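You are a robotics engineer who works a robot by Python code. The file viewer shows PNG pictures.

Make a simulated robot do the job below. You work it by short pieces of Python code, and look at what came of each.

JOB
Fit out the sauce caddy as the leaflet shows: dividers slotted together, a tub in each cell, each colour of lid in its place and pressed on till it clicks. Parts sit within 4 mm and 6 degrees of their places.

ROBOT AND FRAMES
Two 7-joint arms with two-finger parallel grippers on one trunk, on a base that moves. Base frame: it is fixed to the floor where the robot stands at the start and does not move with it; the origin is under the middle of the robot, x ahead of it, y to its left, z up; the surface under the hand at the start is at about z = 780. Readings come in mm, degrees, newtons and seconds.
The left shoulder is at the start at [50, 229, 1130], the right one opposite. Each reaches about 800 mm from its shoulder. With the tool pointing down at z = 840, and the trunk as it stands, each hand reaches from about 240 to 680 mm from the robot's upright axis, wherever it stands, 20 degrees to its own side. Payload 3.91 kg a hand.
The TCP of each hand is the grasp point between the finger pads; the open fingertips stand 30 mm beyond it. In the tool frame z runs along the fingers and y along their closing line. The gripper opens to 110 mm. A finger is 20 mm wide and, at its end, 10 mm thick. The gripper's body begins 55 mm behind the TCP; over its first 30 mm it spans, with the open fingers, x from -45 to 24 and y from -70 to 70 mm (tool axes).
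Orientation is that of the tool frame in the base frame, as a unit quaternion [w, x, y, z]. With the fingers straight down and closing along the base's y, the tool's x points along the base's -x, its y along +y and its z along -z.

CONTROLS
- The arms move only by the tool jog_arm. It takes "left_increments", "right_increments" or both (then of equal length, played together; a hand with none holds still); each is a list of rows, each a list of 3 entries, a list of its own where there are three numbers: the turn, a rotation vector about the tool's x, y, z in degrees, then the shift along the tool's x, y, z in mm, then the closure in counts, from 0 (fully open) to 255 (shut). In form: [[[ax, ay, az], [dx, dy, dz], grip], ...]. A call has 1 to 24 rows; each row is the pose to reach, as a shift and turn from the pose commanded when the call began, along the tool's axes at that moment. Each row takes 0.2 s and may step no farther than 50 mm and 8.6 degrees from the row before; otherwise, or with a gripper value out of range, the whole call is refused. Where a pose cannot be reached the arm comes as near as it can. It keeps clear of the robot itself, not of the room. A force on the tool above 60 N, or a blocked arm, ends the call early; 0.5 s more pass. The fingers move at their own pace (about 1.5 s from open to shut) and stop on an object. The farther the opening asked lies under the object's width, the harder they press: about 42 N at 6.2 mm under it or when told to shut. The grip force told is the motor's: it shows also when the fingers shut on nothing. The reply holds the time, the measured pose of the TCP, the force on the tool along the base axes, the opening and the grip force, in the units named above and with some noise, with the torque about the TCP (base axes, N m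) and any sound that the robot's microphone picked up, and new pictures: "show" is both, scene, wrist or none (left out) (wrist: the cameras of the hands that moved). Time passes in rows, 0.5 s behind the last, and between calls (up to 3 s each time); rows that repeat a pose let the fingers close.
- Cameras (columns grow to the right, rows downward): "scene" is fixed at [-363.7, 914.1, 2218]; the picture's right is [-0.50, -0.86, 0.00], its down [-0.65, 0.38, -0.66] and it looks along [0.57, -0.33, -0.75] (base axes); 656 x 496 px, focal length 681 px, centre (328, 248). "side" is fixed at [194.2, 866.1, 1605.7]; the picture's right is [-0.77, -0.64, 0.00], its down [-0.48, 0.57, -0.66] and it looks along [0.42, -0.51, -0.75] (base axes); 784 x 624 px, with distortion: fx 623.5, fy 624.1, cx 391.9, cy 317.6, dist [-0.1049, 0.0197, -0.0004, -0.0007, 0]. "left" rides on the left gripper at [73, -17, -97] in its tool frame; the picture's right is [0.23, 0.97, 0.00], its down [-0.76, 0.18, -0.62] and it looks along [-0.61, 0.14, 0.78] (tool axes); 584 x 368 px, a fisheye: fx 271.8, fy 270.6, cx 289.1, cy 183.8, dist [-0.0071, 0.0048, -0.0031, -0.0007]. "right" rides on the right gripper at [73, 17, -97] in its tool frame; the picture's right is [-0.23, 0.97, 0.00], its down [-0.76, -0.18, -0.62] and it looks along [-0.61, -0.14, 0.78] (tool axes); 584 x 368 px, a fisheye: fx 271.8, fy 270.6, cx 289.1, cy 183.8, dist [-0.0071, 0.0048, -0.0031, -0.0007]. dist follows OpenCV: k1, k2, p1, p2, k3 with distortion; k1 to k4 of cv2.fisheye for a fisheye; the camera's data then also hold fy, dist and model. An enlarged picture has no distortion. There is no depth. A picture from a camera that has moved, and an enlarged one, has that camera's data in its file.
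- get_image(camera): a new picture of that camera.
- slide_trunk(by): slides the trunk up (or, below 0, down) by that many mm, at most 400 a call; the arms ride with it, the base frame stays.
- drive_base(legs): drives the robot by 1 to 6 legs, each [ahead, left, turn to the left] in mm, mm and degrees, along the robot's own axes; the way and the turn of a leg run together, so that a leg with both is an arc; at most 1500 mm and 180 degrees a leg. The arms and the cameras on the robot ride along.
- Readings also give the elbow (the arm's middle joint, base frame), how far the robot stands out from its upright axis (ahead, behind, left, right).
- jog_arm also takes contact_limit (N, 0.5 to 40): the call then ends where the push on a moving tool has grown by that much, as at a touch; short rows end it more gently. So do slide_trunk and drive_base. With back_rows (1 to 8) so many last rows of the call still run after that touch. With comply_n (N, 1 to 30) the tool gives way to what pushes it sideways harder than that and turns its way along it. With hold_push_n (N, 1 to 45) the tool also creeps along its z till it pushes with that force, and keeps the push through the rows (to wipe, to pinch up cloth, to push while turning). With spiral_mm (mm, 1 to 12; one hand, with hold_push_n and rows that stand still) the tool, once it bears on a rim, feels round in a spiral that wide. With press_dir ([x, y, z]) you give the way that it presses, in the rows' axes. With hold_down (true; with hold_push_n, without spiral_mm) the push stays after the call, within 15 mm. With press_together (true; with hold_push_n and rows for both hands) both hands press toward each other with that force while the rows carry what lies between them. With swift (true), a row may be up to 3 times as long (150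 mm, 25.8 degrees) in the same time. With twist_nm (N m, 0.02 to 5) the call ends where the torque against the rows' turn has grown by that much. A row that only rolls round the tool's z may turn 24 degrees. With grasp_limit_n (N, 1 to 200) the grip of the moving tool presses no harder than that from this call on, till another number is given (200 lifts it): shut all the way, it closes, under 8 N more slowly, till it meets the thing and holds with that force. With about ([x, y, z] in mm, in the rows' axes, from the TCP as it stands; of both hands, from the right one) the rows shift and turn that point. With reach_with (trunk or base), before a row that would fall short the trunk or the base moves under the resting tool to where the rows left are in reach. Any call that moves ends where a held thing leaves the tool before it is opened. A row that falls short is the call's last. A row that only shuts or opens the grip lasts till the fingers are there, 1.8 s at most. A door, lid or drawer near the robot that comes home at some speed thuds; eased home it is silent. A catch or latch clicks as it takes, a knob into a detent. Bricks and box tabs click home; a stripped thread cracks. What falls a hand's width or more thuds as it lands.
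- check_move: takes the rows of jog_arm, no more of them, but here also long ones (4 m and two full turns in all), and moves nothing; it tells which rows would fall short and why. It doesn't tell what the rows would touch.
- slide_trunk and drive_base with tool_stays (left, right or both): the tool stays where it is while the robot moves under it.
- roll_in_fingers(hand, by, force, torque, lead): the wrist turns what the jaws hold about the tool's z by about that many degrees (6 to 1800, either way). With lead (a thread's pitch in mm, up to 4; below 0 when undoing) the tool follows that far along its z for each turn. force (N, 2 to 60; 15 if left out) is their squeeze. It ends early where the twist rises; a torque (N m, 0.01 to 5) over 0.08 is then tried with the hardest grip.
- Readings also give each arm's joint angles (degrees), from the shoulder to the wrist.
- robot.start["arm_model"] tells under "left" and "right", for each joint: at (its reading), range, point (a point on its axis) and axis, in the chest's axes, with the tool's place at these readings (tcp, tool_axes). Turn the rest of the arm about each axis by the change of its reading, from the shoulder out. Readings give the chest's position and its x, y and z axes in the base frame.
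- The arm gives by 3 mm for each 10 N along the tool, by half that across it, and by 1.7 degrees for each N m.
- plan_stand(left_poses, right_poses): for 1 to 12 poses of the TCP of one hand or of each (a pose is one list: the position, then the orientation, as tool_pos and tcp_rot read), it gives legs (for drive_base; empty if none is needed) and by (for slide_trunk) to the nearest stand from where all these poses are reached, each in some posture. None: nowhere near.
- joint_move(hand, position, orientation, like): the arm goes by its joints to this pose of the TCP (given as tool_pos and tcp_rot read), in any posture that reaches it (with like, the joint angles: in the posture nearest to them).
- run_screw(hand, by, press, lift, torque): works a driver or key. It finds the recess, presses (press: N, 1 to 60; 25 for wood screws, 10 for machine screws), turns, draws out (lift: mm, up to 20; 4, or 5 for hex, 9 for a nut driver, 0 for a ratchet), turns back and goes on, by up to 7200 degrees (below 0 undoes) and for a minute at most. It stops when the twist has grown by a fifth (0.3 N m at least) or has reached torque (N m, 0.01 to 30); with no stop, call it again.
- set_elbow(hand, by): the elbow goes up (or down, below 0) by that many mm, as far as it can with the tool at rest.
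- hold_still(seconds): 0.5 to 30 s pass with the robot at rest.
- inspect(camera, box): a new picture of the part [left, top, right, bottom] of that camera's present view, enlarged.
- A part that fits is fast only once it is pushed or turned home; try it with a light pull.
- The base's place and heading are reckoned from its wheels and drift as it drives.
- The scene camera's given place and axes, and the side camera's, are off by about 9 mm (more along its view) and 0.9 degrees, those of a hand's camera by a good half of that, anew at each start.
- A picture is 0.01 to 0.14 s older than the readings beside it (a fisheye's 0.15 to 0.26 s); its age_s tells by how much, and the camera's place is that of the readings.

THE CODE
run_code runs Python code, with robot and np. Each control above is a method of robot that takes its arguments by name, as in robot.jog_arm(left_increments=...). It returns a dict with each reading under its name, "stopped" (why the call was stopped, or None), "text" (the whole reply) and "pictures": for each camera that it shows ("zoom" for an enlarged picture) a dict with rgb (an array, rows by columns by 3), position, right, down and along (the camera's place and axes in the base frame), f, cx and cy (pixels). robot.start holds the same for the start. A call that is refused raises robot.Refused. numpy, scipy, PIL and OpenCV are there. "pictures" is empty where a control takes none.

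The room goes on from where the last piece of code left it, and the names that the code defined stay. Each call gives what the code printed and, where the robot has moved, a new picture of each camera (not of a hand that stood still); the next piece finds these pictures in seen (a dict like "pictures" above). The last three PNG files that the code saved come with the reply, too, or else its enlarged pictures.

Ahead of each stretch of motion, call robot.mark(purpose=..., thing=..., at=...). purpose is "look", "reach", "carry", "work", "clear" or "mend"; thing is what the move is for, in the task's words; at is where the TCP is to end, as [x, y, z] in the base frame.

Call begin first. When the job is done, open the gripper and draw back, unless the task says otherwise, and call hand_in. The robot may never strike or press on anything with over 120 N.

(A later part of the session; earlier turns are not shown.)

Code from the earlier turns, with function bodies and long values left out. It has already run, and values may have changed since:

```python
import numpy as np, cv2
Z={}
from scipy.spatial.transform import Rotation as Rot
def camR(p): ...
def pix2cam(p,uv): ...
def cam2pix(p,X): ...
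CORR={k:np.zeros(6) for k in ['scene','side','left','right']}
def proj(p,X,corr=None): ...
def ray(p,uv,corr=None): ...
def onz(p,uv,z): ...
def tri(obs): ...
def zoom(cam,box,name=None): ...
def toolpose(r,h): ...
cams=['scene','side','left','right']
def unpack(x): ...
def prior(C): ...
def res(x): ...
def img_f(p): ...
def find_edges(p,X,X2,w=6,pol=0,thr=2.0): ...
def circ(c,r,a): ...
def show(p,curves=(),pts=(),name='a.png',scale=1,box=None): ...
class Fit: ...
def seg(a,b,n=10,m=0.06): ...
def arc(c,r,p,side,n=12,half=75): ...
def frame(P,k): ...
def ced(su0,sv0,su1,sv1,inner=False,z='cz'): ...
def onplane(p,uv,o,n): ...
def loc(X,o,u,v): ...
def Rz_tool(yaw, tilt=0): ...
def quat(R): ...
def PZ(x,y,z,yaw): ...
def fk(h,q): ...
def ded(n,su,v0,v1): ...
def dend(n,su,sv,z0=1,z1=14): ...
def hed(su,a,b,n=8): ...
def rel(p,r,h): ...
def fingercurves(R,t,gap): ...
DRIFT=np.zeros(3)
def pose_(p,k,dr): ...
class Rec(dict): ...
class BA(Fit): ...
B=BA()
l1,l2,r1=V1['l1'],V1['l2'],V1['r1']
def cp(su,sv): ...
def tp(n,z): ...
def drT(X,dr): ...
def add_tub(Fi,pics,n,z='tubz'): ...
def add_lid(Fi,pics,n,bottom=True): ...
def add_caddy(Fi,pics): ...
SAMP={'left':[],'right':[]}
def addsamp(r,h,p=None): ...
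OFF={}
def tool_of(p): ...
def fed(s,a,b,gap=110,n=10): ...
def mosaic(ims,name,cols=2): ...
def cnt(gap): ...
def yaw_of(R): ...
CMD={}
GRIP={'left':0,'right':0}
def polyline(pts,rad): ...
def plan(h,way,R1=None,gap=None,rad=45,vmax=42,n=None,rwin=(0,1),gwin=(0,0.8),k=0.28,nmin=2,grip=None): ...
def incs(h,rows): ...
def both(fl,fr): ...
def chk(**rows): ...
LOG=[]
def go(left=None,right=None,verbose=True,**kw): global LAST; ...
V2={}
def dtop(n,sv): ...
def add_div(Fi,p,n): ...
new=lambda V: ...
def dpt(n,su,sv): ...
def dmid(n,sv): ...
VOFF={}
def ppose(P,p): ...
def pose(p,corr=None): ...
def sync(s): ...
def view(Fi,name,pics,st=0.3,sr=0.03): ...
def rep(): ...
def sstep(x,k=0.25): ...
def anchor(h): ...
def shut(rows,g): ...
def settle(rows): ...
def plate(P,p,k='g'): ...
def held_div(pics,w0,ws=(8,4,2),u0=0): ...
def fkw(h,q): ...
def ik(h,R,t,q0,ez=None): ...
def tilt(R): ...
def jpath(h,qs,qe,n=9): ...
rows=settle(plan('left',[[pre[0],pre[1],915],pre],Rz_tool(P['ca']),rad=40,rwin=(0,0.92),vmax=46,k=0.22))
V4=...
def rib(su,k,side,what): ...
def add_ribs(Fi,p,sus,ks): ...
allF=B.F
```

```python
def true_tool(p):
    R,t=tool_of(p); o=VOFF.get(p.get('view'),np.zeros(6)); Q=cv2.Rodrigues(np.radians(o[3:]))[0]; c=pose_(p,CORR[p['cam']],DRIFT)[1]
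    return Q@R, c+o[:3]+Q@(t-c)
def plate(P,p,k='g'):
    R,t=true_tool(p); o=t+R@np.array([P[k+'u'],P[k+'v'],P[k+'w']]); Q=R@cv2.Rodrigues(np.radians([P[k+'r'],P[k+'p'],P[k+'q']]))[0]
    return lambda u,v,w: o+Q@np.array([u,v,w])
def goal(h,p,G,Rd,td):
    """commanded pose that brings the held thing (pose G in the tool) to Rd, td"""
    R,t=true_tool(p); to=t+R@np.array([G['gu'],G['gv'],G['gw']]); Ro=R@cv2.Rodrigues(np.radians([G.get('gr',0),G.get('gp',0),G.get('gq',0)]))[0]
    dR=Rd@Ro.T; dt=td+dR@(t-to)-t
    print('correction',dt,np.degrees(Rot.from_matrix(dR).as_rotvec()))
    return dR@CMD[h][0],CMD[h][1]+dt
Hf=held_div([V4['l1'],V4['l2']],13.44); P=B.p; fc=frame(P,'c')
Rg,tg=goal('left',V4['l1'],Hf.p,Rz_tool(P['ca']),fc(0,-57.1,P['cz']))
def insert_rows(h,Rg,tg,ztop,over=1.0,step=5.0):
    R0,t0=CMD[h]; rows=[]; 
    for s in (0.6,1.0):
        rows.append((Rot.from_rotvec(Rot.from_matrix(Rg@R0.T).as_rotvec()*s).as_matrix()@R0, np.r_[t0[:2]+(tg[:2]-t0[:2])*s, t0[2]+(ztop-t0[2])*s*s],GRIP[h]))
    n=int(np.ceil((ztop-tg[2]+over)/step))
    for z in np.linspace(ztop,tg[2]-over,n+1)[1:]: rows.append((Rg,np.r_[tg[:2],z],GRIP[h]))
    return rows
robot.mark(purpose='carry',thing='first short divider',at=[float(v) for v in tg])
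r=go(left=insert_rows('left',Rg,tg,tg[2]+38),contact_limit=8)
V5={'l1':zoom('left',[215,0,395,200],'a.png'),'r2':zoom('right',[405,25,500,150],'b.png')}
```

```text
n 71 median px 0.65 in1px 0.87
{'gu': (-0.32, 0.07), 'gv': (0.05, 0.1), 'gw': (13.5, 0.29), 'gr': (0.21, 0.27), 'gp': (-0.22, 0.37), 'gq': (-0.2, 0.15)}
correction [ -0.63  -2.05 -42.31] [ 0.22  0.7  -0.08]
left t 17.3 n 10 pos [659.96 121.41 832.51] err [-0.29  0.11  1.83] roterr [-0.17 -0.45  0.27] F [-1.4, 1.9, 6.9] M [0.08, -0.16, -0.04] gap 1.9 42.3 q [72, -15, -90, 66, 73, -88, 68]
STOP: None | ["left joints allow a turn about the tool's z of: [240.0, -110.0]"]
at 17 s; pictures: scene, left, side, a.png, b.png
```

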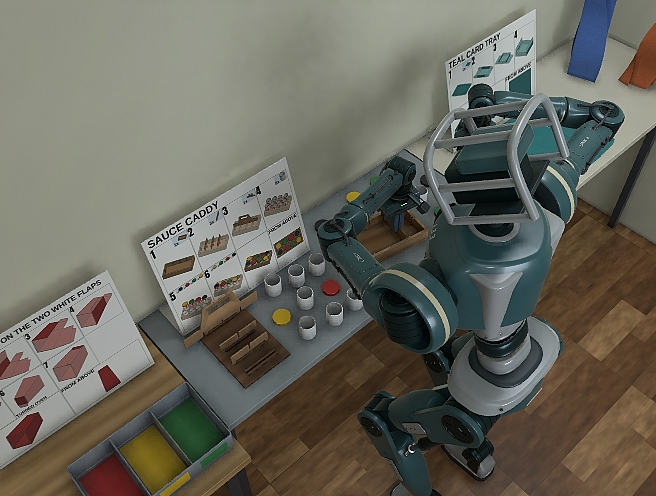

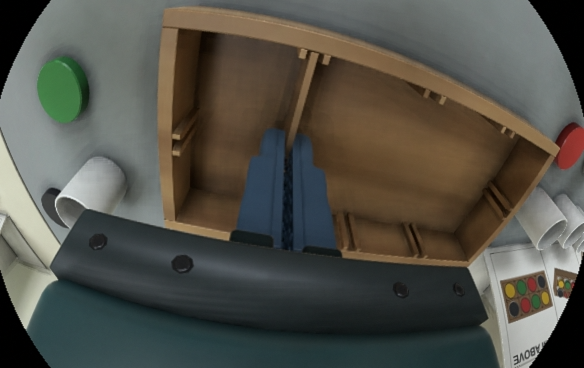

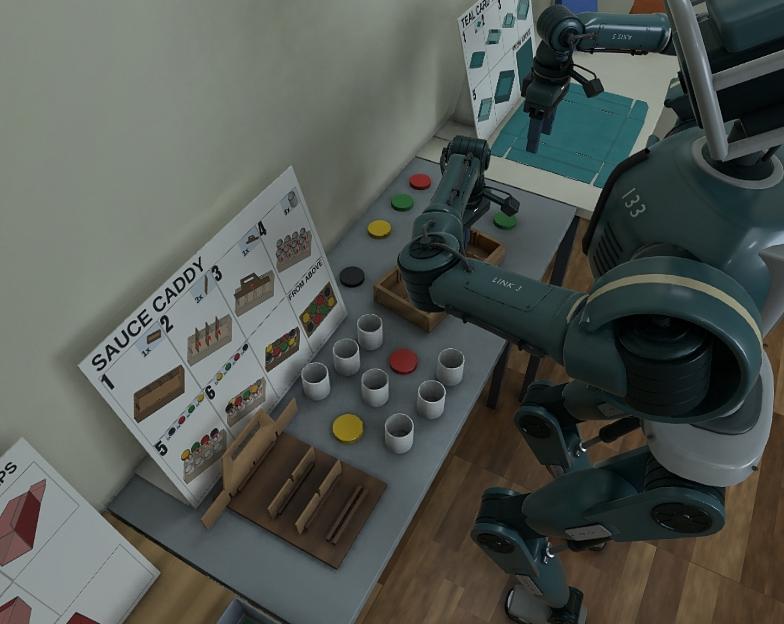

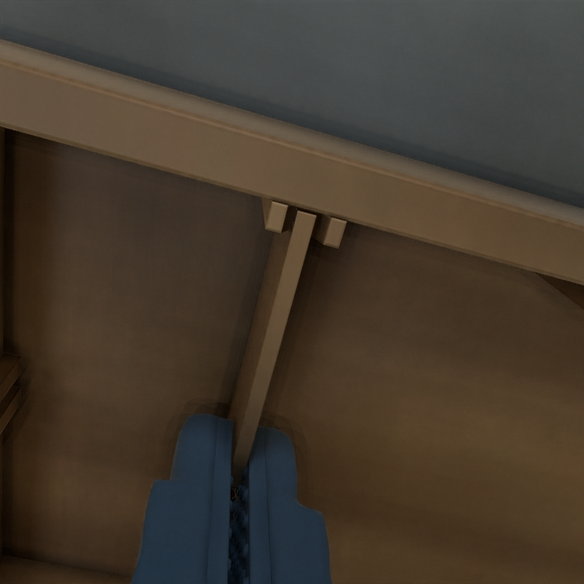

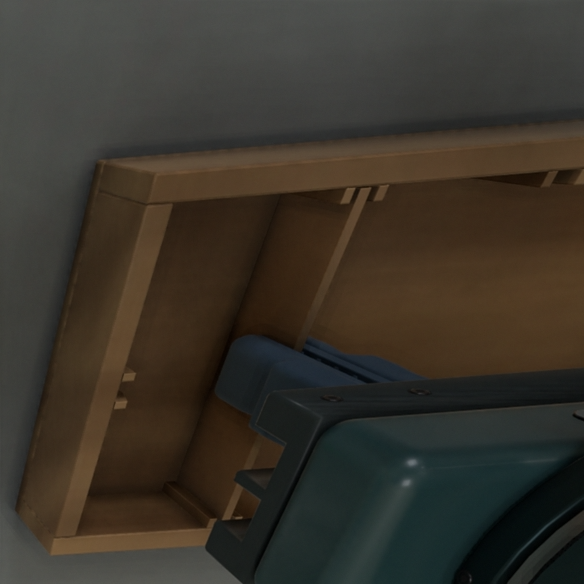

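```python
def release_then(h,gap,way,R1=None,**kw):
    R0,t0=CMD[h]; g0=GRIP[h]; GRIP[h]=cnt(gap); rows=[(R0,t0,cnt(gap))]+plan(h,way,R1,**kw); GRIP[h]=g0; return rows
t=CMD['left'][1]; pg=[P['d2x'],P['d2y'],868]
rows=settle(release_then('left',18,[[t[0],t[1],885],[pg[0],pg[1],885],pg],Rz_tool(P['d2a']+90),rad=[30,25],rwin=(0.15,0.97),vmax=47,k=0.2))
print(len(rows)); r=chk(left=rows)
if 'every row' in r['text']:
    robot.mark(purpose='reach',thing='second short divider',at=pg)
    r=go(left=rows)
    V6={'l1':zoom('left',[190,10,400,230],'a.png'),'s':zoom('side',[360,205,520,345],'b.png')}
```

```text
21
every row is in reach
left t 22.5 n 21 pos [516.37 648.5  866.7 ] err [-0.86  1.9  -1.3 ] roterr [ 0.24 -0.27 -0.19] F [0.4, -0.1, -0.8] M [-0.02, 0.01, 0.03] gap 18.0 0.0 q [62, 77, -72, 111, 81, -83, 120]
STOP: None | ["left joints allow a turn about the tool's z of: [290.0, -50.0]"]
at 23 s; pictures: scene, left, side, a.png, b.png
```

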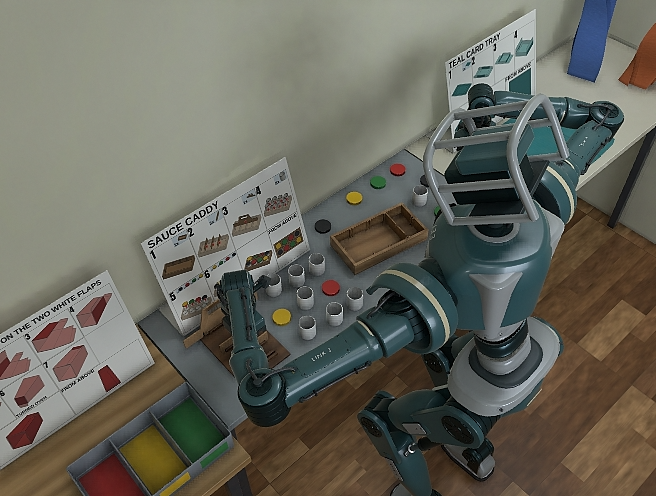

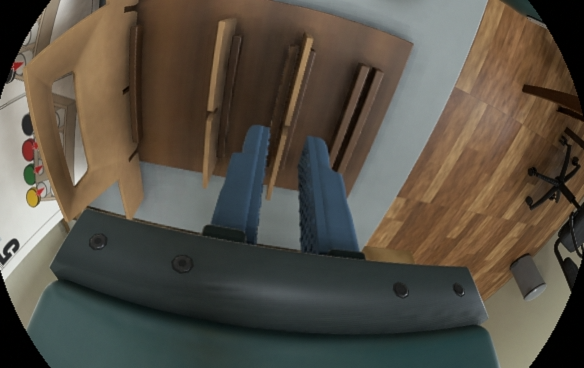

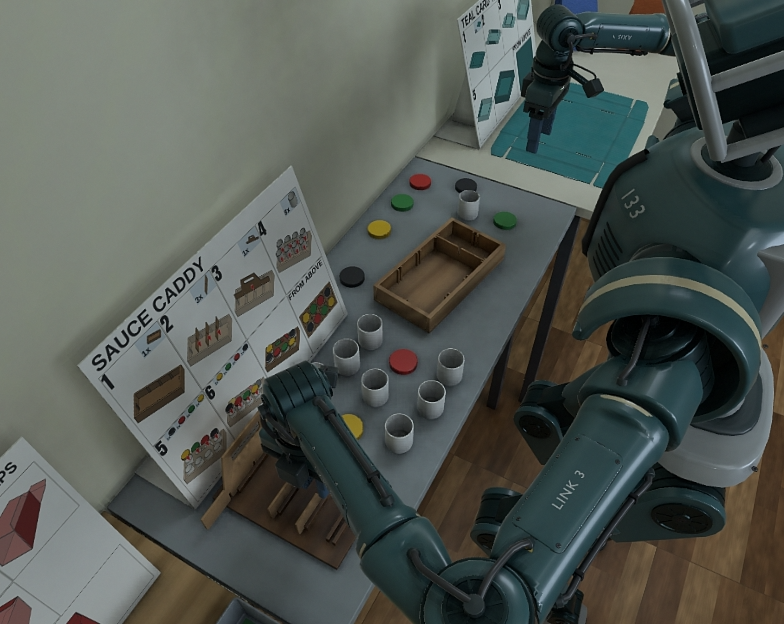

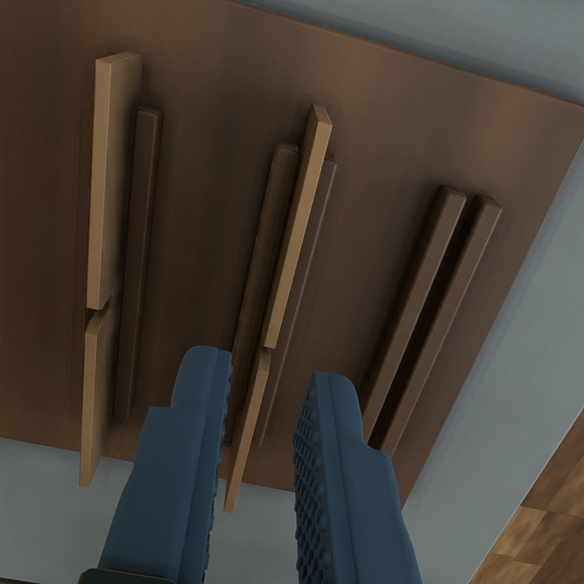

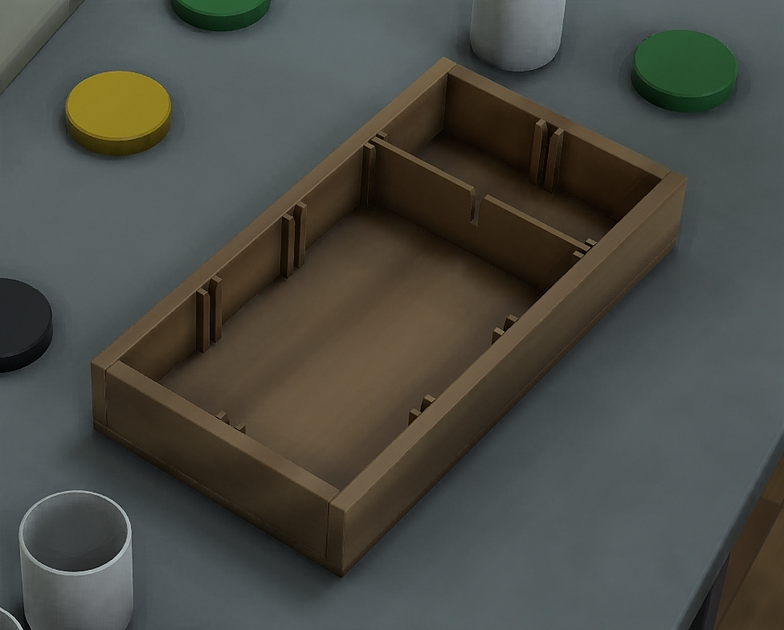

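```python
VN=[10]
def fitview(pics,addfn,ws=(10,5,2),st=2,sr=0.1,thr=1.5,extra=(),stz=None):
    VN[0]+=1; name=f'w{VN[0]}'; T=BA(); T.p={k:v for k,v in B.p.items() if '_' not in k and k[:-1] not in cams and not k.startswith('dr')}; T.mu=dict(T.p); T.sig={k:0 for k in T.p}
    view(T,name,pics,st,sr)
    if stz: T.sig[name+'_2']=stz
    for n,v,s in extra: T.par(n,v,s)
    addfn(T); T.run(ws,thr=thr); print('view',VOFF[name],'sd',np.array([T.sd[f'{name}_{i}'] for i in range(3)]))
    return T
G0=dict(gu=0,gv=0,gw=0)
a=V6['l1']
T=fitview([a],lambda T:(add_div(T,a,'d2'),add_div(T,a,'d3'))); T.draw(a,'a.png',1.3)
Rg,tg=goal('left',a,G0,Rz_tool(P['d2a']+90),np.array([P['d2x'],P['d2y'],833.5]))
if T.stat(a)[2]>0.85:
    robot.mark(purpose='reach',thing='second short divider',at=[float(v) for v in tg])
    r=go(left=shut(plan('left',[tg],Rg,gap=12,n=4,k=0.4),255))
    V7={'l1':zoom('left',[200,10,400,230],'b.png')}
    T=fitview([V7['l1']],lambda T:add_div(T,V7['l1'],'d3'),st=1)
    gw=true_tool(V7['l1'])[1][2]-P['dz']; Hf=held_div([V7['l1']],gw)
```

```text
n 75 median px 0.08 in1px 0.99
view [ 0.49 -1.09  0.75 -0.    0.    0.06] sd [0.24 0.2  0.17]
correction [  0.44  -0.78 -33.94] [-0.24  0.27  0.13]
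left t 24.5 n 5 pos [516.58 647.53 833.85] err [-1.09  1.71 -0.21] roterr [-0.05 -0.2  -0.16] F [-0.3, 0.3, 0.0] M [0.02, -0.01, -0.02] gap 2.3 41.5 q [60, 76, -76, 109, 79, -78, 120]
STOP: None | ["left joints allow a turn about the tool's z of: [290.0, -50.0]"]
n 36 median px 0.22 in1px 1.00
view [ 0.07  0.02 -0.66 -0.01 -0.   -0.05] sd [0.21 0.18 0.28]
n 36 median px 0.16 in1px 1.00
{'gu': (0.47, 0.07), 'gv': (0.12, 0.1), 'gw': (12.73, 0.3), 'gr': (0.05, 0.28), 'gp': (-0.18, 0.39), 'gq': (-0.14, 0.15)}
at 25 s; pictures: scene, left, side, a.png, b.png
```

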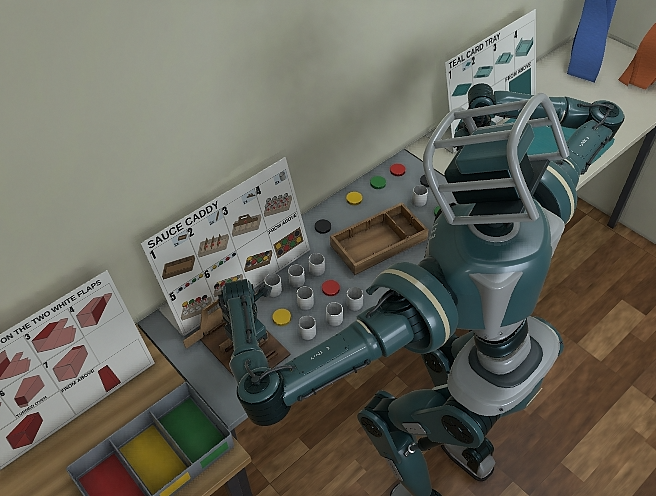

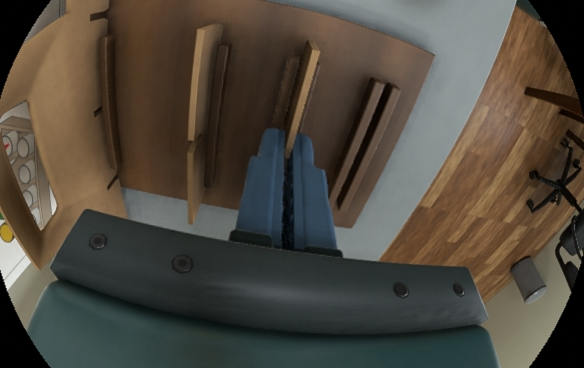

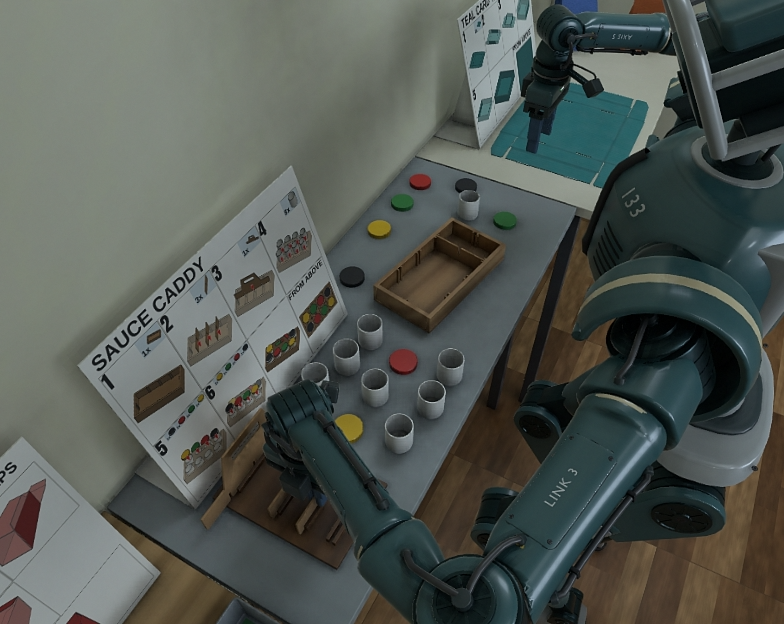

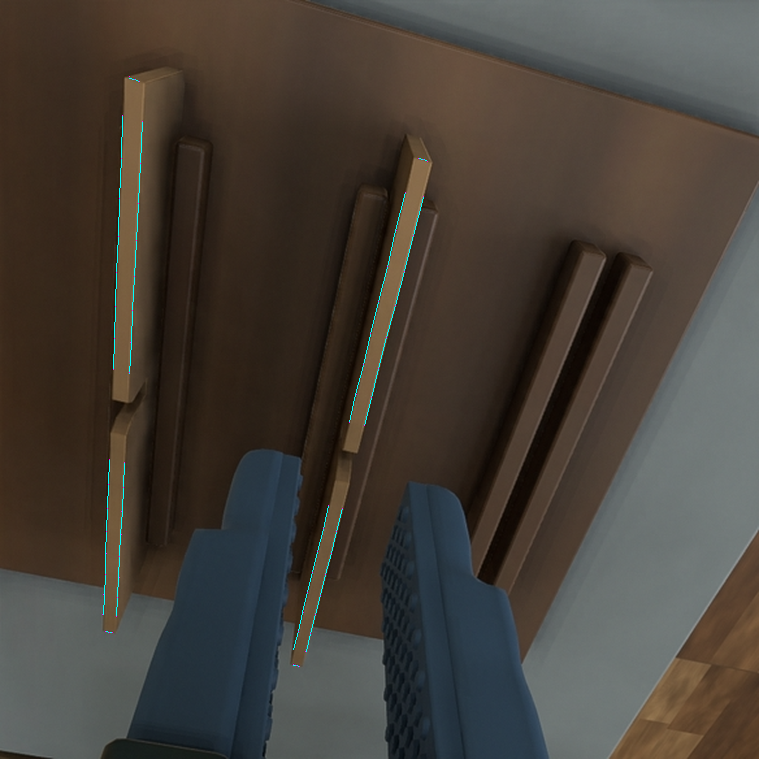

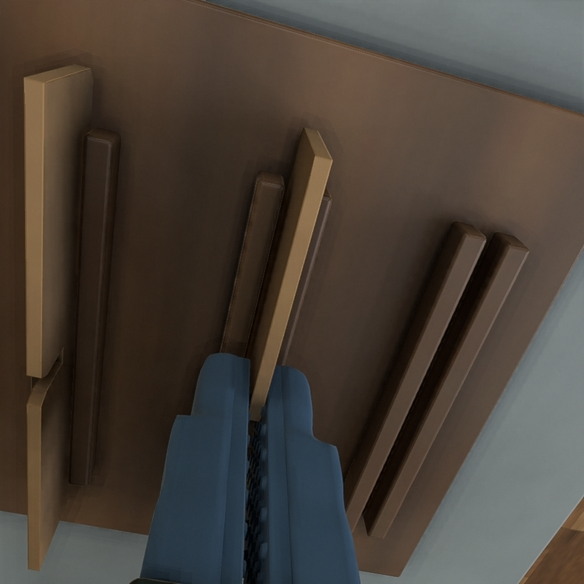

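```python
def rv(v): return Rot.from_rotvec(np.radians(v)).as_matrix()
def carry_div(k,label):
    t=CMD['left'][1]; pre=fc(0,k*57.1,872)-np.array([0.5,1.5,0])
    rows=settle(plan('left',[[t[0],t[1],908],[pre[0],pre[1],908],pre],rv([0,0.45,0])@Rz_tool(P['ca']),rad=[36,36],rwin=(0.2,0.96),vmax=46,k=0.22))
    print(len(rows),np.array([r_[1] for r_ in rows])[:6].round().tolist(),[round(yaw_of(r_[0])) for r_ in rows]); r=chk(left=rows); assert 'every row' in r['text']
    robot.mark(purpose='carry',thing=label,at=[float(v) for v in fc(0,k*57.1,831.5)])
    return go(left=rows)
def look_caddy(k):
    V={'l1':zoom('left',[215,0,395,200]),'l2':zoom('left',[60,0,280,200]),'l3':zoom('left',[320,20,490,240])}
    def add(T):
        add_caddy(T,list(V.values()))
    T=fitview(list(V.values()),add,ws=(10,5))
    add_ribs(T,V['l1'],[-1],[-1,0,1]); add_ribs(T,V['l2'],[1],[-1,0,1]);add_ribs(T,V['l3'],[1],[-1,0,1]); T.run((3,2),thr=1.5); print(VOFF[V['l1']['view']])
    mosaic([T.draw(V[q],'a.png',1) for q in V],'a.png',3); return V,T
r=carry_div(0,'second short divider')
V8,T=look_caddy(0); Hf=held_div([V8['l1']],gw,u0=Hf.p['gu'])
Rg,tg=goal('left',V8['l1'],Hf.p,Rz_tool(P['ca']),fc(0,0,P['cz']))
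```

```text
21 [[518.0, 646.0, 836.0], [518.0, 646.0, 845.0], [518.0, 646.0, 867.0], [520.0, 638.0, 898.0], [530.0, 605.0, 908.0], [541.0, 570.0, 908.0]] [102, 102, 102, 102, 101, 97, 90, 81, 73, 65, 57, 48, 40, 32, 23, 15, 7, 2, 1, 1, 1]
every row is in reach
left t 28.9 n 21 pos [659.6  177.17 872.58] err [ 0.04 -1.23  0.58] roterr [-0.12 -0.04 -0.12] F [-0.5, -0.4, 0.2] M [-0.04, -0.02, -0.01] gap 2.3 41.9 q [76, -4, -87, 79, 76, -92, 69]
STOP: None | ["left joints allow a turn about the tool's z of: [240.0, -110.0]"]
n 116 median px 0.33 in1px 0.78
view [-0.13  1.91  0.18  0.04  0.14 -0.01] sd [0.14 0.29 0.09]
n 187 median px 0.25 in1px 0.93
[-0.55  1.77  0.16  0.06  0.07 -0.01]
n 36 median px 0.40 in1px 0.75
{'gu': (0.42, 0.07), 'gv': (-0.02, 0.11), 'gw': (12.77, 0.3), 'gr': (0.03, 0.28), 'gp': (-0.3, 0.39), 'gq': (-0.27, 0.17)}
correction [  1.6    0.9  -41.74] [ 0.08 -0.18 -0.14]
at 29 s; pictures: scene, left, side, a.png
```

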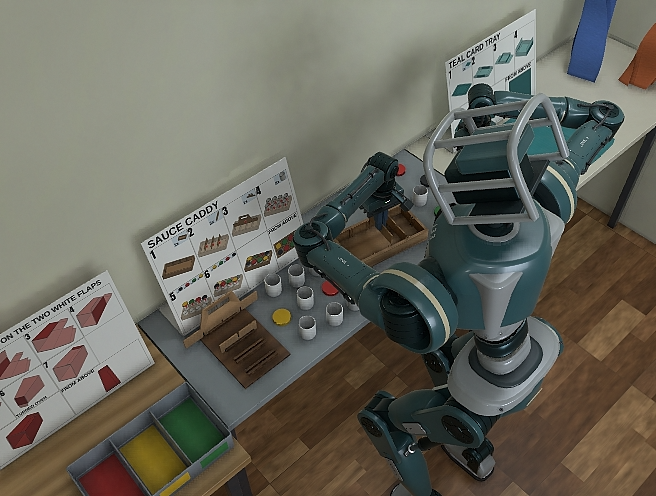

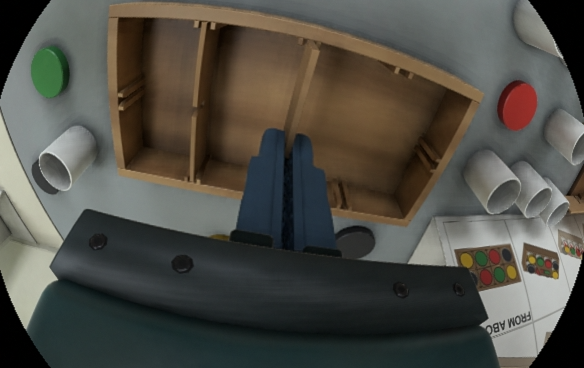

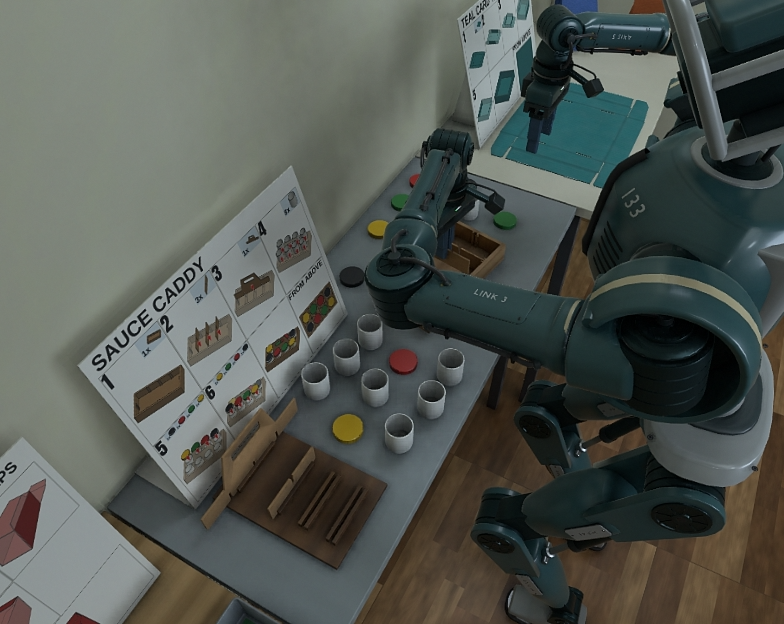

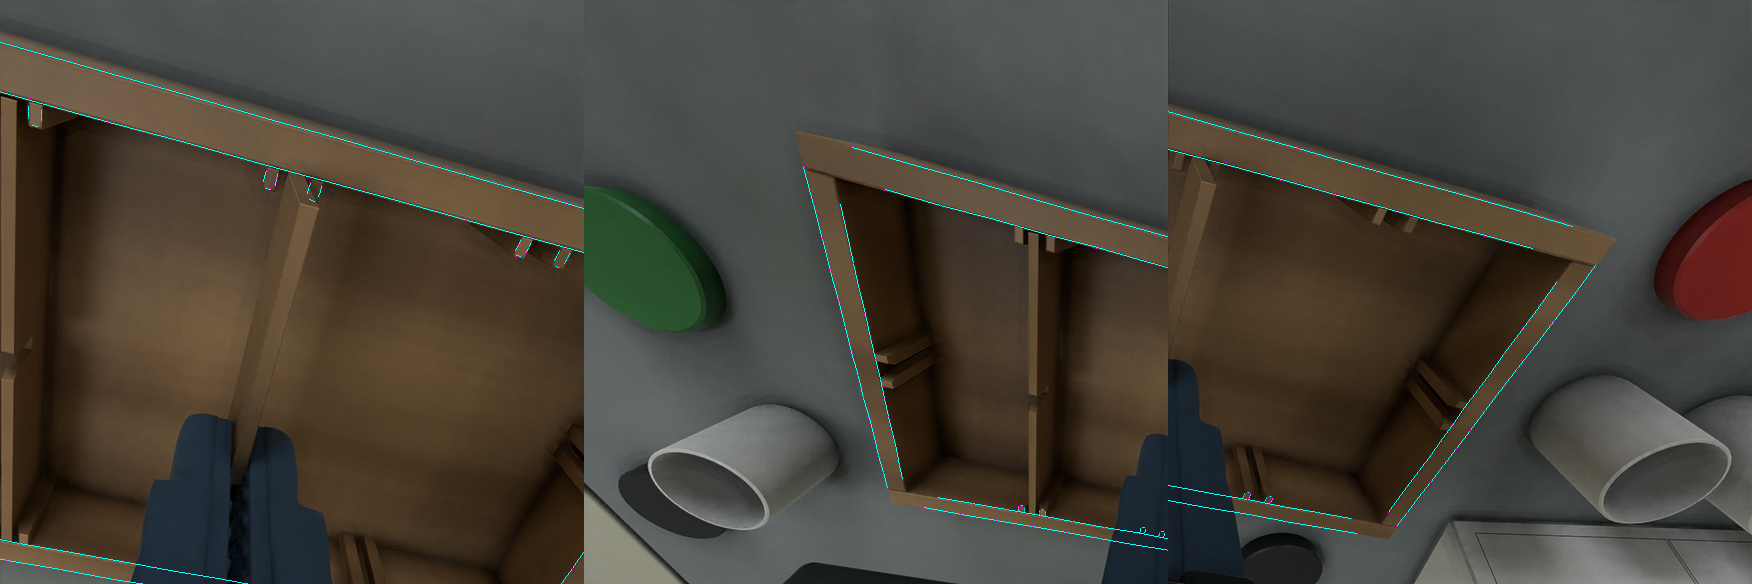

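```python
a=V5['l1']; T5=fitview([a],lambda T:(add_caddy(T,[a]),add_ribs(T,a,[-1],[-1])),ws=(10,5,2),sr=0.05); T5.draw(a,'a.png',1.5)
print(true_tool(a)[1],tool_of(a)[1],fc(0,-57.15,0))
print([(np.round(l[2][1]-l[1][1],1).tolist()) for l in LOG if l[0]=='left'])
print(OFF['left'][0],np.std([s[0] for s in SAMP['left']],0),len(SAMP['left']))
print(np.array([s[0] for s in SAMP['left']]))
```

```text
n 27 median px 0.25 in1px 0.85
view [ 0.72  1.13  0.08 -0.   -0.    0.01] sd [0.13 0.13 0.54]
[660.04 122.65 832.57] [659.32 121.51 832.49] [661.29 122.76   0.  ]
[[-1.4, 2.4, -1.4], [0.9, 0.0, 0.8], [-0.7, -1.0, 1.3], [1.1, 0.9, -0.2], [-0.3, 0.1, 1.8], [-0.9, 1.9, -1.3], [-1.1, 1.7, -0.2], [0.0, -1.2, 0.6]]
[ 73.45 -16.85 -98.06] [1.59 0.61 1.15] 10
[[ 75.9  -17.3  -99.5 ]
 [ 76.05 -16.51 -99.55]
 [ 73.06 -16.42 -99.47]
 [ 72.05 -16.11 -96.41]
 [ 72.13 -17.93 -96.8 ]
 [ 73.65 -16.02 -97.31]
 [ 75.22 -17.11 -97.55]
 [ 71.72 -17.13 -97.  ]
 [ 72.06 -16.4  -98.81]
 [ 72.65 -17.56 -98.18]]
at 29 s; pictures: a.png
```

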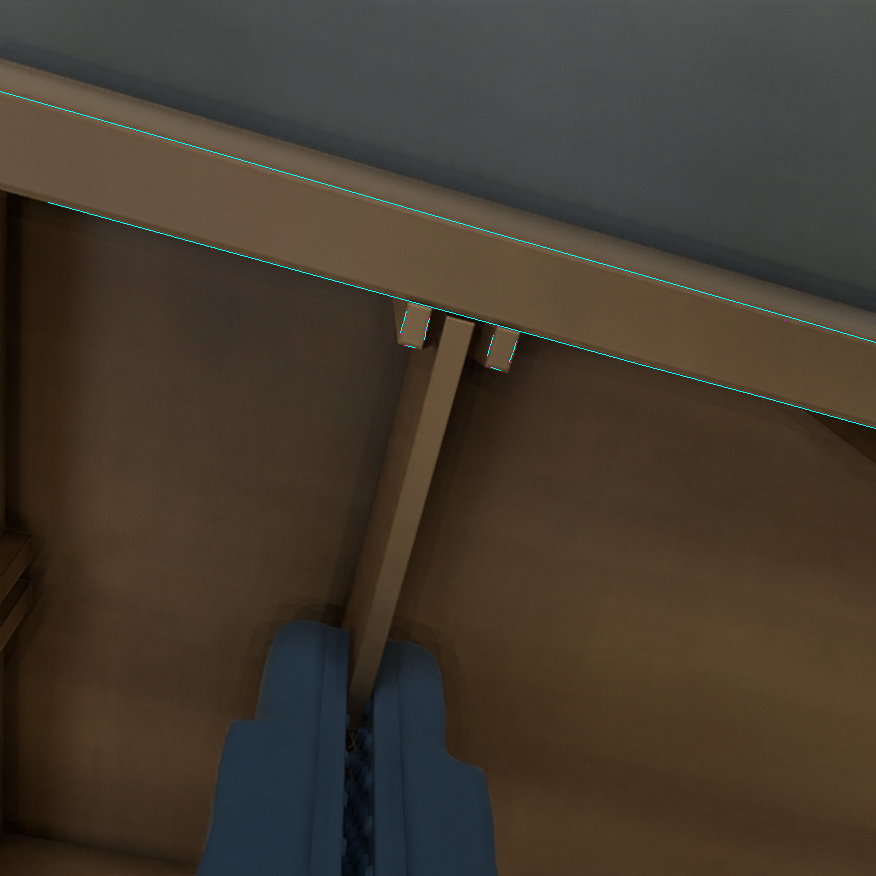

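```python
zr=zoom('right',[405,25,500,150])
for p in (V2['r1'],V4['r1'],V5['r2'],zr): print(p['position'],np.round(p['right'],4).tolist())
print(np.array([s[0] for s in SAMP['right']]))
for h in SAMP: print(h,np.array([np.degrees(Rot.from_matrix(OFF[h][1].T@s[1]).as_rotvec()) for s in SAMP[h]]).std(0), np.round(OFF[h][1],3).tolist())
OFF['left']=(np.array([73.,-17,-97.4]),OFF['left'][1]); OFF['right']=(np.array([73.,16.6,-97.3]),OFF['right'][1])
def addsamp(r,h,p=None):
    p=p or r['pictures'].get(h)
    if p is not None: SAMP2[h].append(rel(p,r,h))
SAMP2={'left':[],'right':[]}
for f in B.F: f['p'].pop('_tk',None)
for k in B.sig:
    if k.startswith('v') and '_' in k: B.sig[k]=max(B.sig[k],1.0) if int(k[-1])<3 else max(B.sig[k],0.06)
view(B,'v0l',[p for p in Z.values() if p['cam']=='left'],1,0.06); view(B,'v0r',[p for p in Z.values() if p['cam']=='right'],1,0.06)
B.run((6,3,2),only=lambda f:f['tag']=='f',thr=3); rep()
```

```text
[ 564.9  -85.4 1080.8] [0.054, 0.9985, 0.0021]
[ 565.5  -85.5 1082.6] [0.056, 0.9984, 0.0014]
[ 565.1  -85.2 1082.9] [0.0557, 0.9984, 0.001]
[ 565.5  -85.5 1082.7] [0.0559, 0.9984, 0.0013]
[[ 72.03  16.16 -97.73]
 [ 73.67  14.9  -97.  ]
 [ 75.06  15.54 -95.78]]
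left [0.08 0.1  0.06] [[0.227, 0.974, -0.001], [-0.762, 0.177, -0.623], [-0.607, 0.142, 0.782]]
right [0.08 0.03 0.03] [[-0.226, 0.974, -0.001], [-0.761, -0.178, -0.624], [-0.608, -0.141, 0.781]]
n 3617 median px 0.13 in1px 0.96
{'pady': (0.7, 0.28), 'padw': (9.77, 0.08), 'padz': (30.08, 0.29), 'drx': (-1.43, 0.8), 'dry': (-3.23, 0.87), 'dra': (-0.07, 0.06), 'T': (779.04, 0.88), 'tubz': (827.02, 0.84), 'lidz': (788.11, 0.87), 'cx': (658.98, 0.56), 'cy': (178.4, 0.51), 'ca': (1.12, 0.05), 'cz': (818.8, 0.84), 'cW': (126.82, 0.17), 'cL': (240.89, 0.32), 'd1x': (472.99, 0.57), 'd1y': (636.21, 0.73), 'd1a': (11.74, 0.06), 'dz': (821.08, 0.85), 'dl': (110.28, 0.17), 'hl': (223.15, 0.32)}
scene [ 0.51  0.78 -0.65] [ 2.44 -3.13  1.57] [1.48 1.16 2.05]
side [ 0.26  0.44 -0.02] [ -0.46  -4.57 -10.53] [1.04 0.72 1.26]
left [-0.35  0.18  0.27] [ 2.73 -0.84  3.85] [0.17 0.24 0.73]
right [ 0.29 -0.03  0.07] [-1.23  3.9  -2.58] [0.15 0.26 0.76]
v1l [ 2.87  1.97 -1.57  0.02 -0.02 -0.07]
v1r [ 1.14  3.08 -0.77 -0.07  0.08 -0.01]
v2l [ 0.64 -0.56 -1.43 -0.02 -0.01  0.07]
v2r [-0.03  0.32  1.43  0.07 -0.03 -0.01]
v3l [-0.22  0.18 -0.64 -0.04 -0.03  0.  ]
v4l [-0.4  -1.1  -0.41 -0.03 -0.11 -0.04]
v4r [-0.81  0.45  0.84 -0.03 -0.05  0.03]
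w11 [ 0.49 -1.09  0.75 -0.    0.    0.06]
w12 [ 0.07  0.02 -0.66 -0.01 -0.   -0.05]
w13 [-0.55  1.77  0.16  0.06  0.07 -0.01]
w14 [ 0.72  1.13  0.08 -0.   -0.    0.01]
v0l [ 1.2   0.18 -0.31  0.   -0.01 -0.03]
v0r [-0.39  0.52  0.17 -0.04  0.01  0.03]
at 29 s; pictures: 097_zoom.png
```

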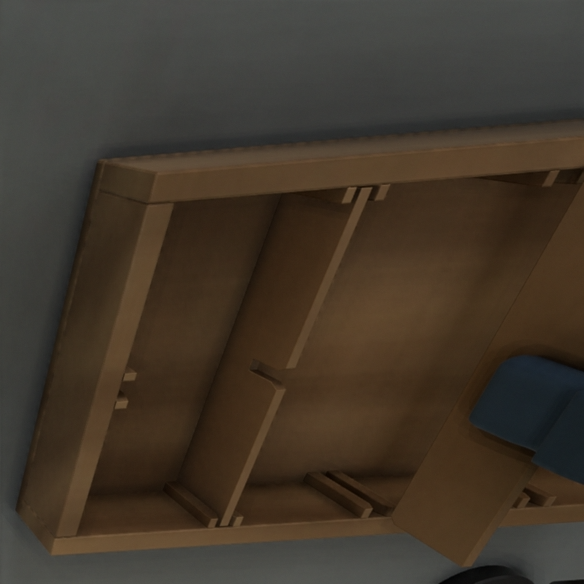

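```python
P=B.p; fc=frame(P,'c')
a=V5['l1']; T5=fitview([a],lambda T:(add_caddy(T,[a]),add_ribs(T,a,[-1],[-1])),ws=(10,5,2),sr=0.05)
print('in-slot true',true_tool(a)[1],'read',tool_of(a)[1],'cmd',LOG[5][1][1],'slot',fc(0,-57.15,0))
V8,T=look_caddy(0); Hf=held_div([V8['l1']],gw,u0=Hf.p['gu'])
print('now true',true_tool(V8['l1'])[1],'read',tool_of(V8['l1'])[1],'cmd',CMD['left'][1],'slot',fc(0,0,0))
Rg,tg=goal('left',V8['l1'],Hf.p,Rz_tool(P['ca']),fc(0,0,P['cz']))
```

```text
n 25 median px 0.19 in1px 1.00
view [ 0.88 -0.58 -0.63 -0.   -0.    0.01] sd [0.11 0.12 0.47]
in-slot true [659.75 121.07 832.52] read [658.87 121.65 833.15] cmd [660.25 121.3  830.69] slot [660.1  121.26   0.  ]
n 116 median px 0.34 in1px 0.78
view [ 0.12 -0.08 -0.39  0.1   0.12  0.07] sd [0.14 0.29 0.09]
n 186 median px 0.22 in1px 0.91
[-0.21 -0.06 -0.38  0.09  0.07  0.03]
n 35 median px 0.35 in1px 0.80
{'gu': (1.2, 0.07), 'gv': (0.12, 0.12), 'gw': (12.75, 0.3), 'gr': (0.07, 0.28), 'gp': (-0.28, 0.39), 'gq': (-0.11, 0.18)}
now true [658.82 177.45 872.8 ] read [659.15 177.32 873.24] cmd [659.55 178.4  872.  ] slot [658.98 178.4    0.  ]
correction [  1.43   0.84 -41.25] [ 0.09 -0.2  -0.13]
at 29 s; pictures: a.png
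```

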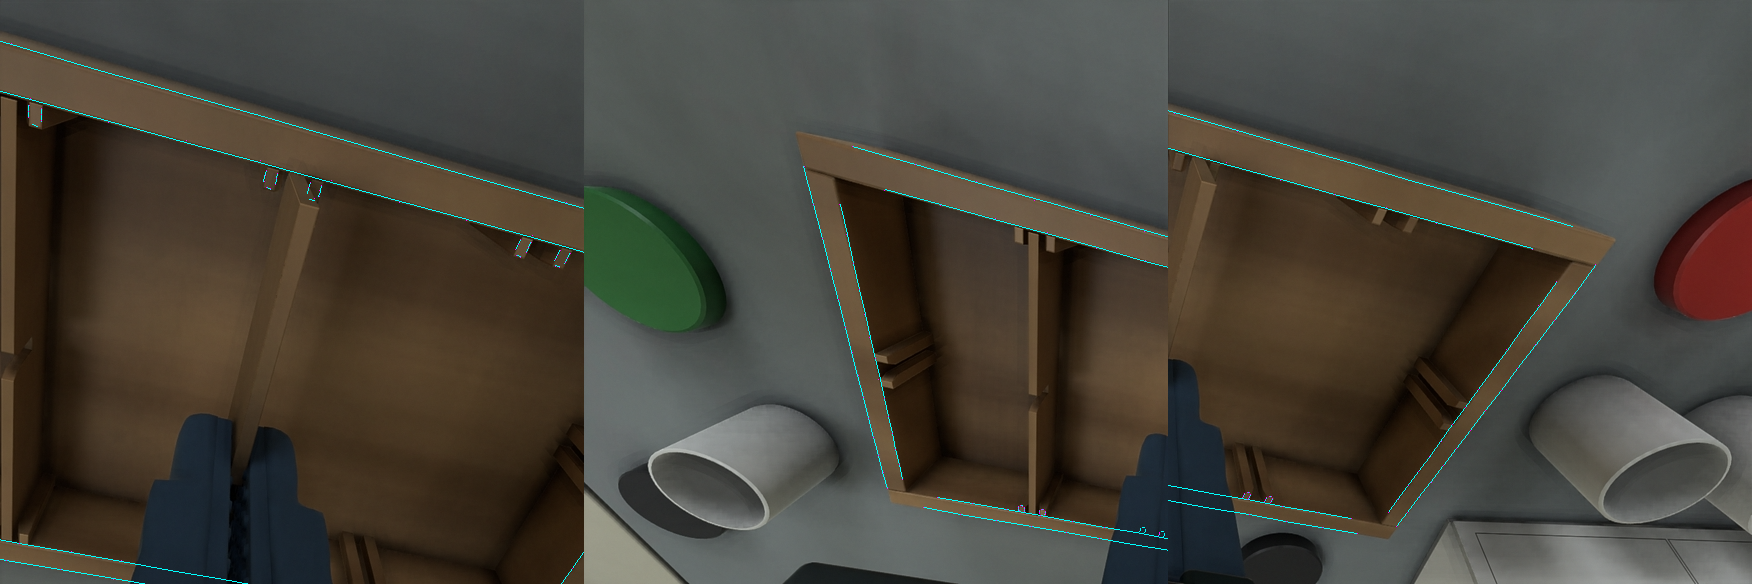

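```python
tg[1]-=0.25
robot.mark(purpose='carry',thing='second short divider',at=[float(v) for v in tg])
r=go(left=insert_rows('left',Rg,tg,tg[2]+38,over=0.5),contact_limit=8)
V9={'l1':zoom('left',[215,0,395,200],'a.png'),'r2':zoom('right',[430,35,540,150],'b.png')}
```

```text
left t 31.2 n 10 pos [661.03 178.65 832.33] err [ 0.05 -0.34  2.08] roterr [-0.1  -0.04  0.2 ] F [-0.2, 0.3, 4.2] M [0.07, 0.05, 0.01] gap 2.3 41.9 q [72, -5, -90, 77, 73, -88, 68]
STOP: None | ["left joints allow a turn about the tool's z of: [240.0, -110.0]"]
at 31 s; pictures: scene, left, side, a.png, b.png
```

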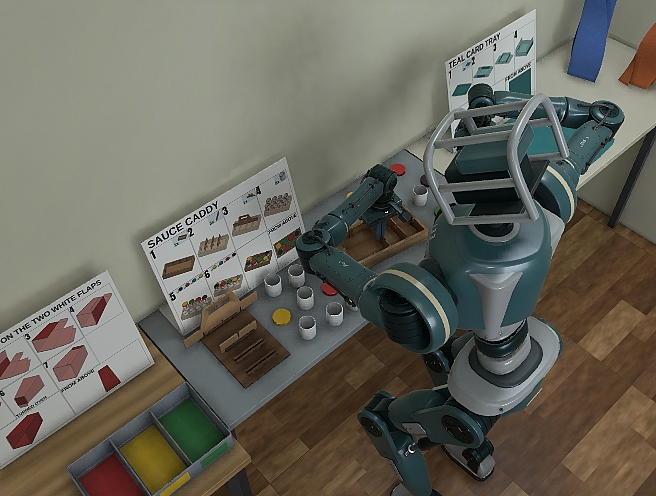

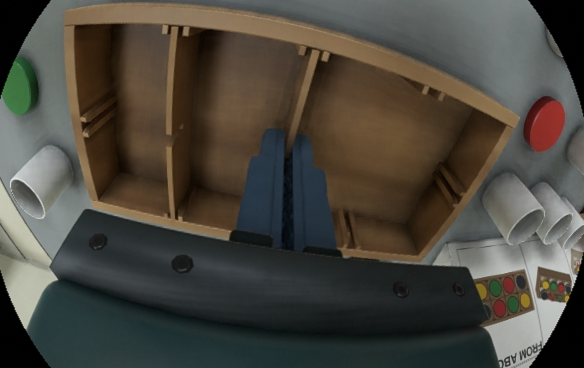

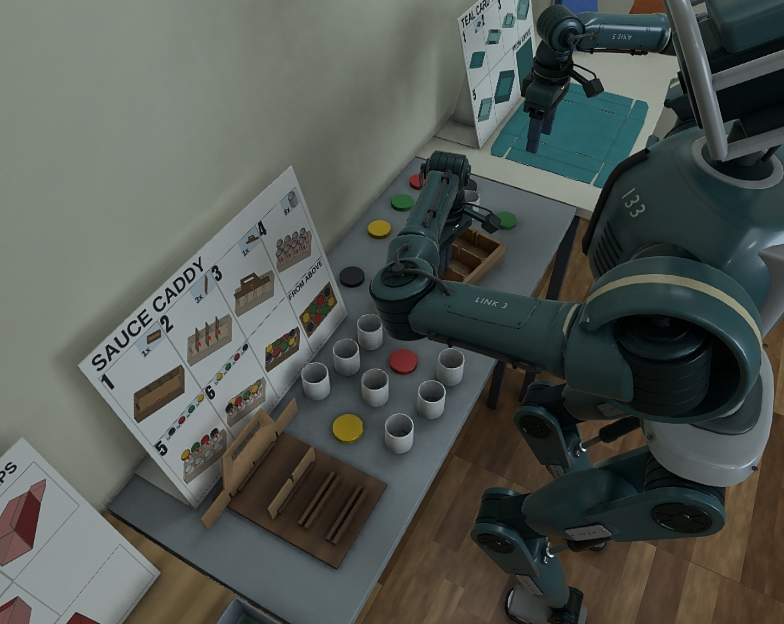

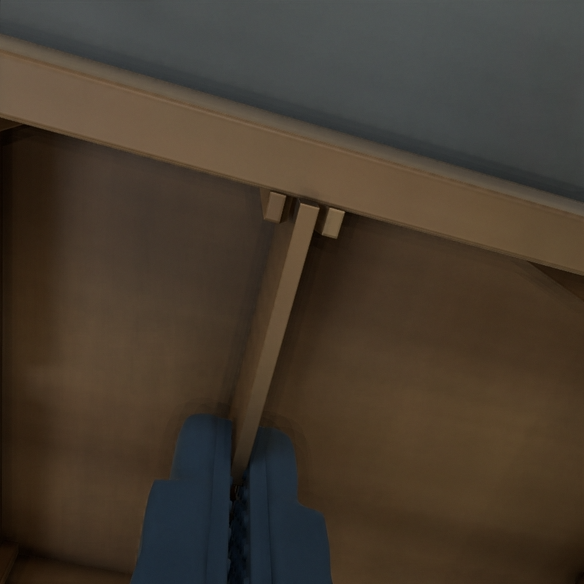

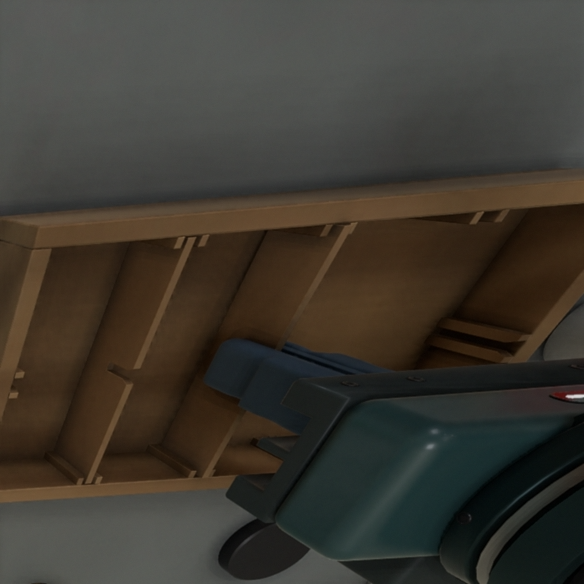

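```python
t=CMD['left'][1]; pg=[P['d3x']+0.5,P['d3y']-1,868]
rows=settle(release_then('left',18,[[t[0],t[1],885],[pg[0],pg[1],885],pg],rv([-0.15,0.25,0.15])@Rz_tool(P['d3a']+90),rad=[30,25],rwin=(0.15,0.97),vmax=47,k=0.2))
print(len(rows)); r=chk(left=rows); assert 'every row' in r['text']
robot.mark(purpose='reach',thing='third short divider',at=pg)
r=go(left=rows)
a=zoom('left',[190,10,400,230]); 
T=fitview([a],lambda T:add_div(T,a,'d3')); T.draw(a,'a.png',1.3)
Rg,tg=goal('left',a,G0,Rz_tool(P['d3a']+90),np.array([P['d3x'],P['d3y'],834]))
```

```text
21
every row is in reach
left t 36.7 n 21 pos [560.67 655.56 870.36] err [-1.11  2.06  2.36] roterr [-0.02 -0.32  0.13] F [0.4, 0.2, 0.2] M [0.03, 0.0, -0.01] gap 18.1 0.1 q [65, 69, -72, 101, 81, -86, 118]
STOP: None | ["left joints allow a turn about the tool's z of: [290.0, -50.0]"]
n 38 median px 0.20 in1px 0.97
view [ 1.25 -0.54 -1.14 -0.04 -0.01 -0.24] sd [0.25 0.24 0.34]
correction [ -0.94  -0.58 -35.17] [ 0.2   0.08 -0.04]
at 37 s; pictures: scene, left, side, a.png
```

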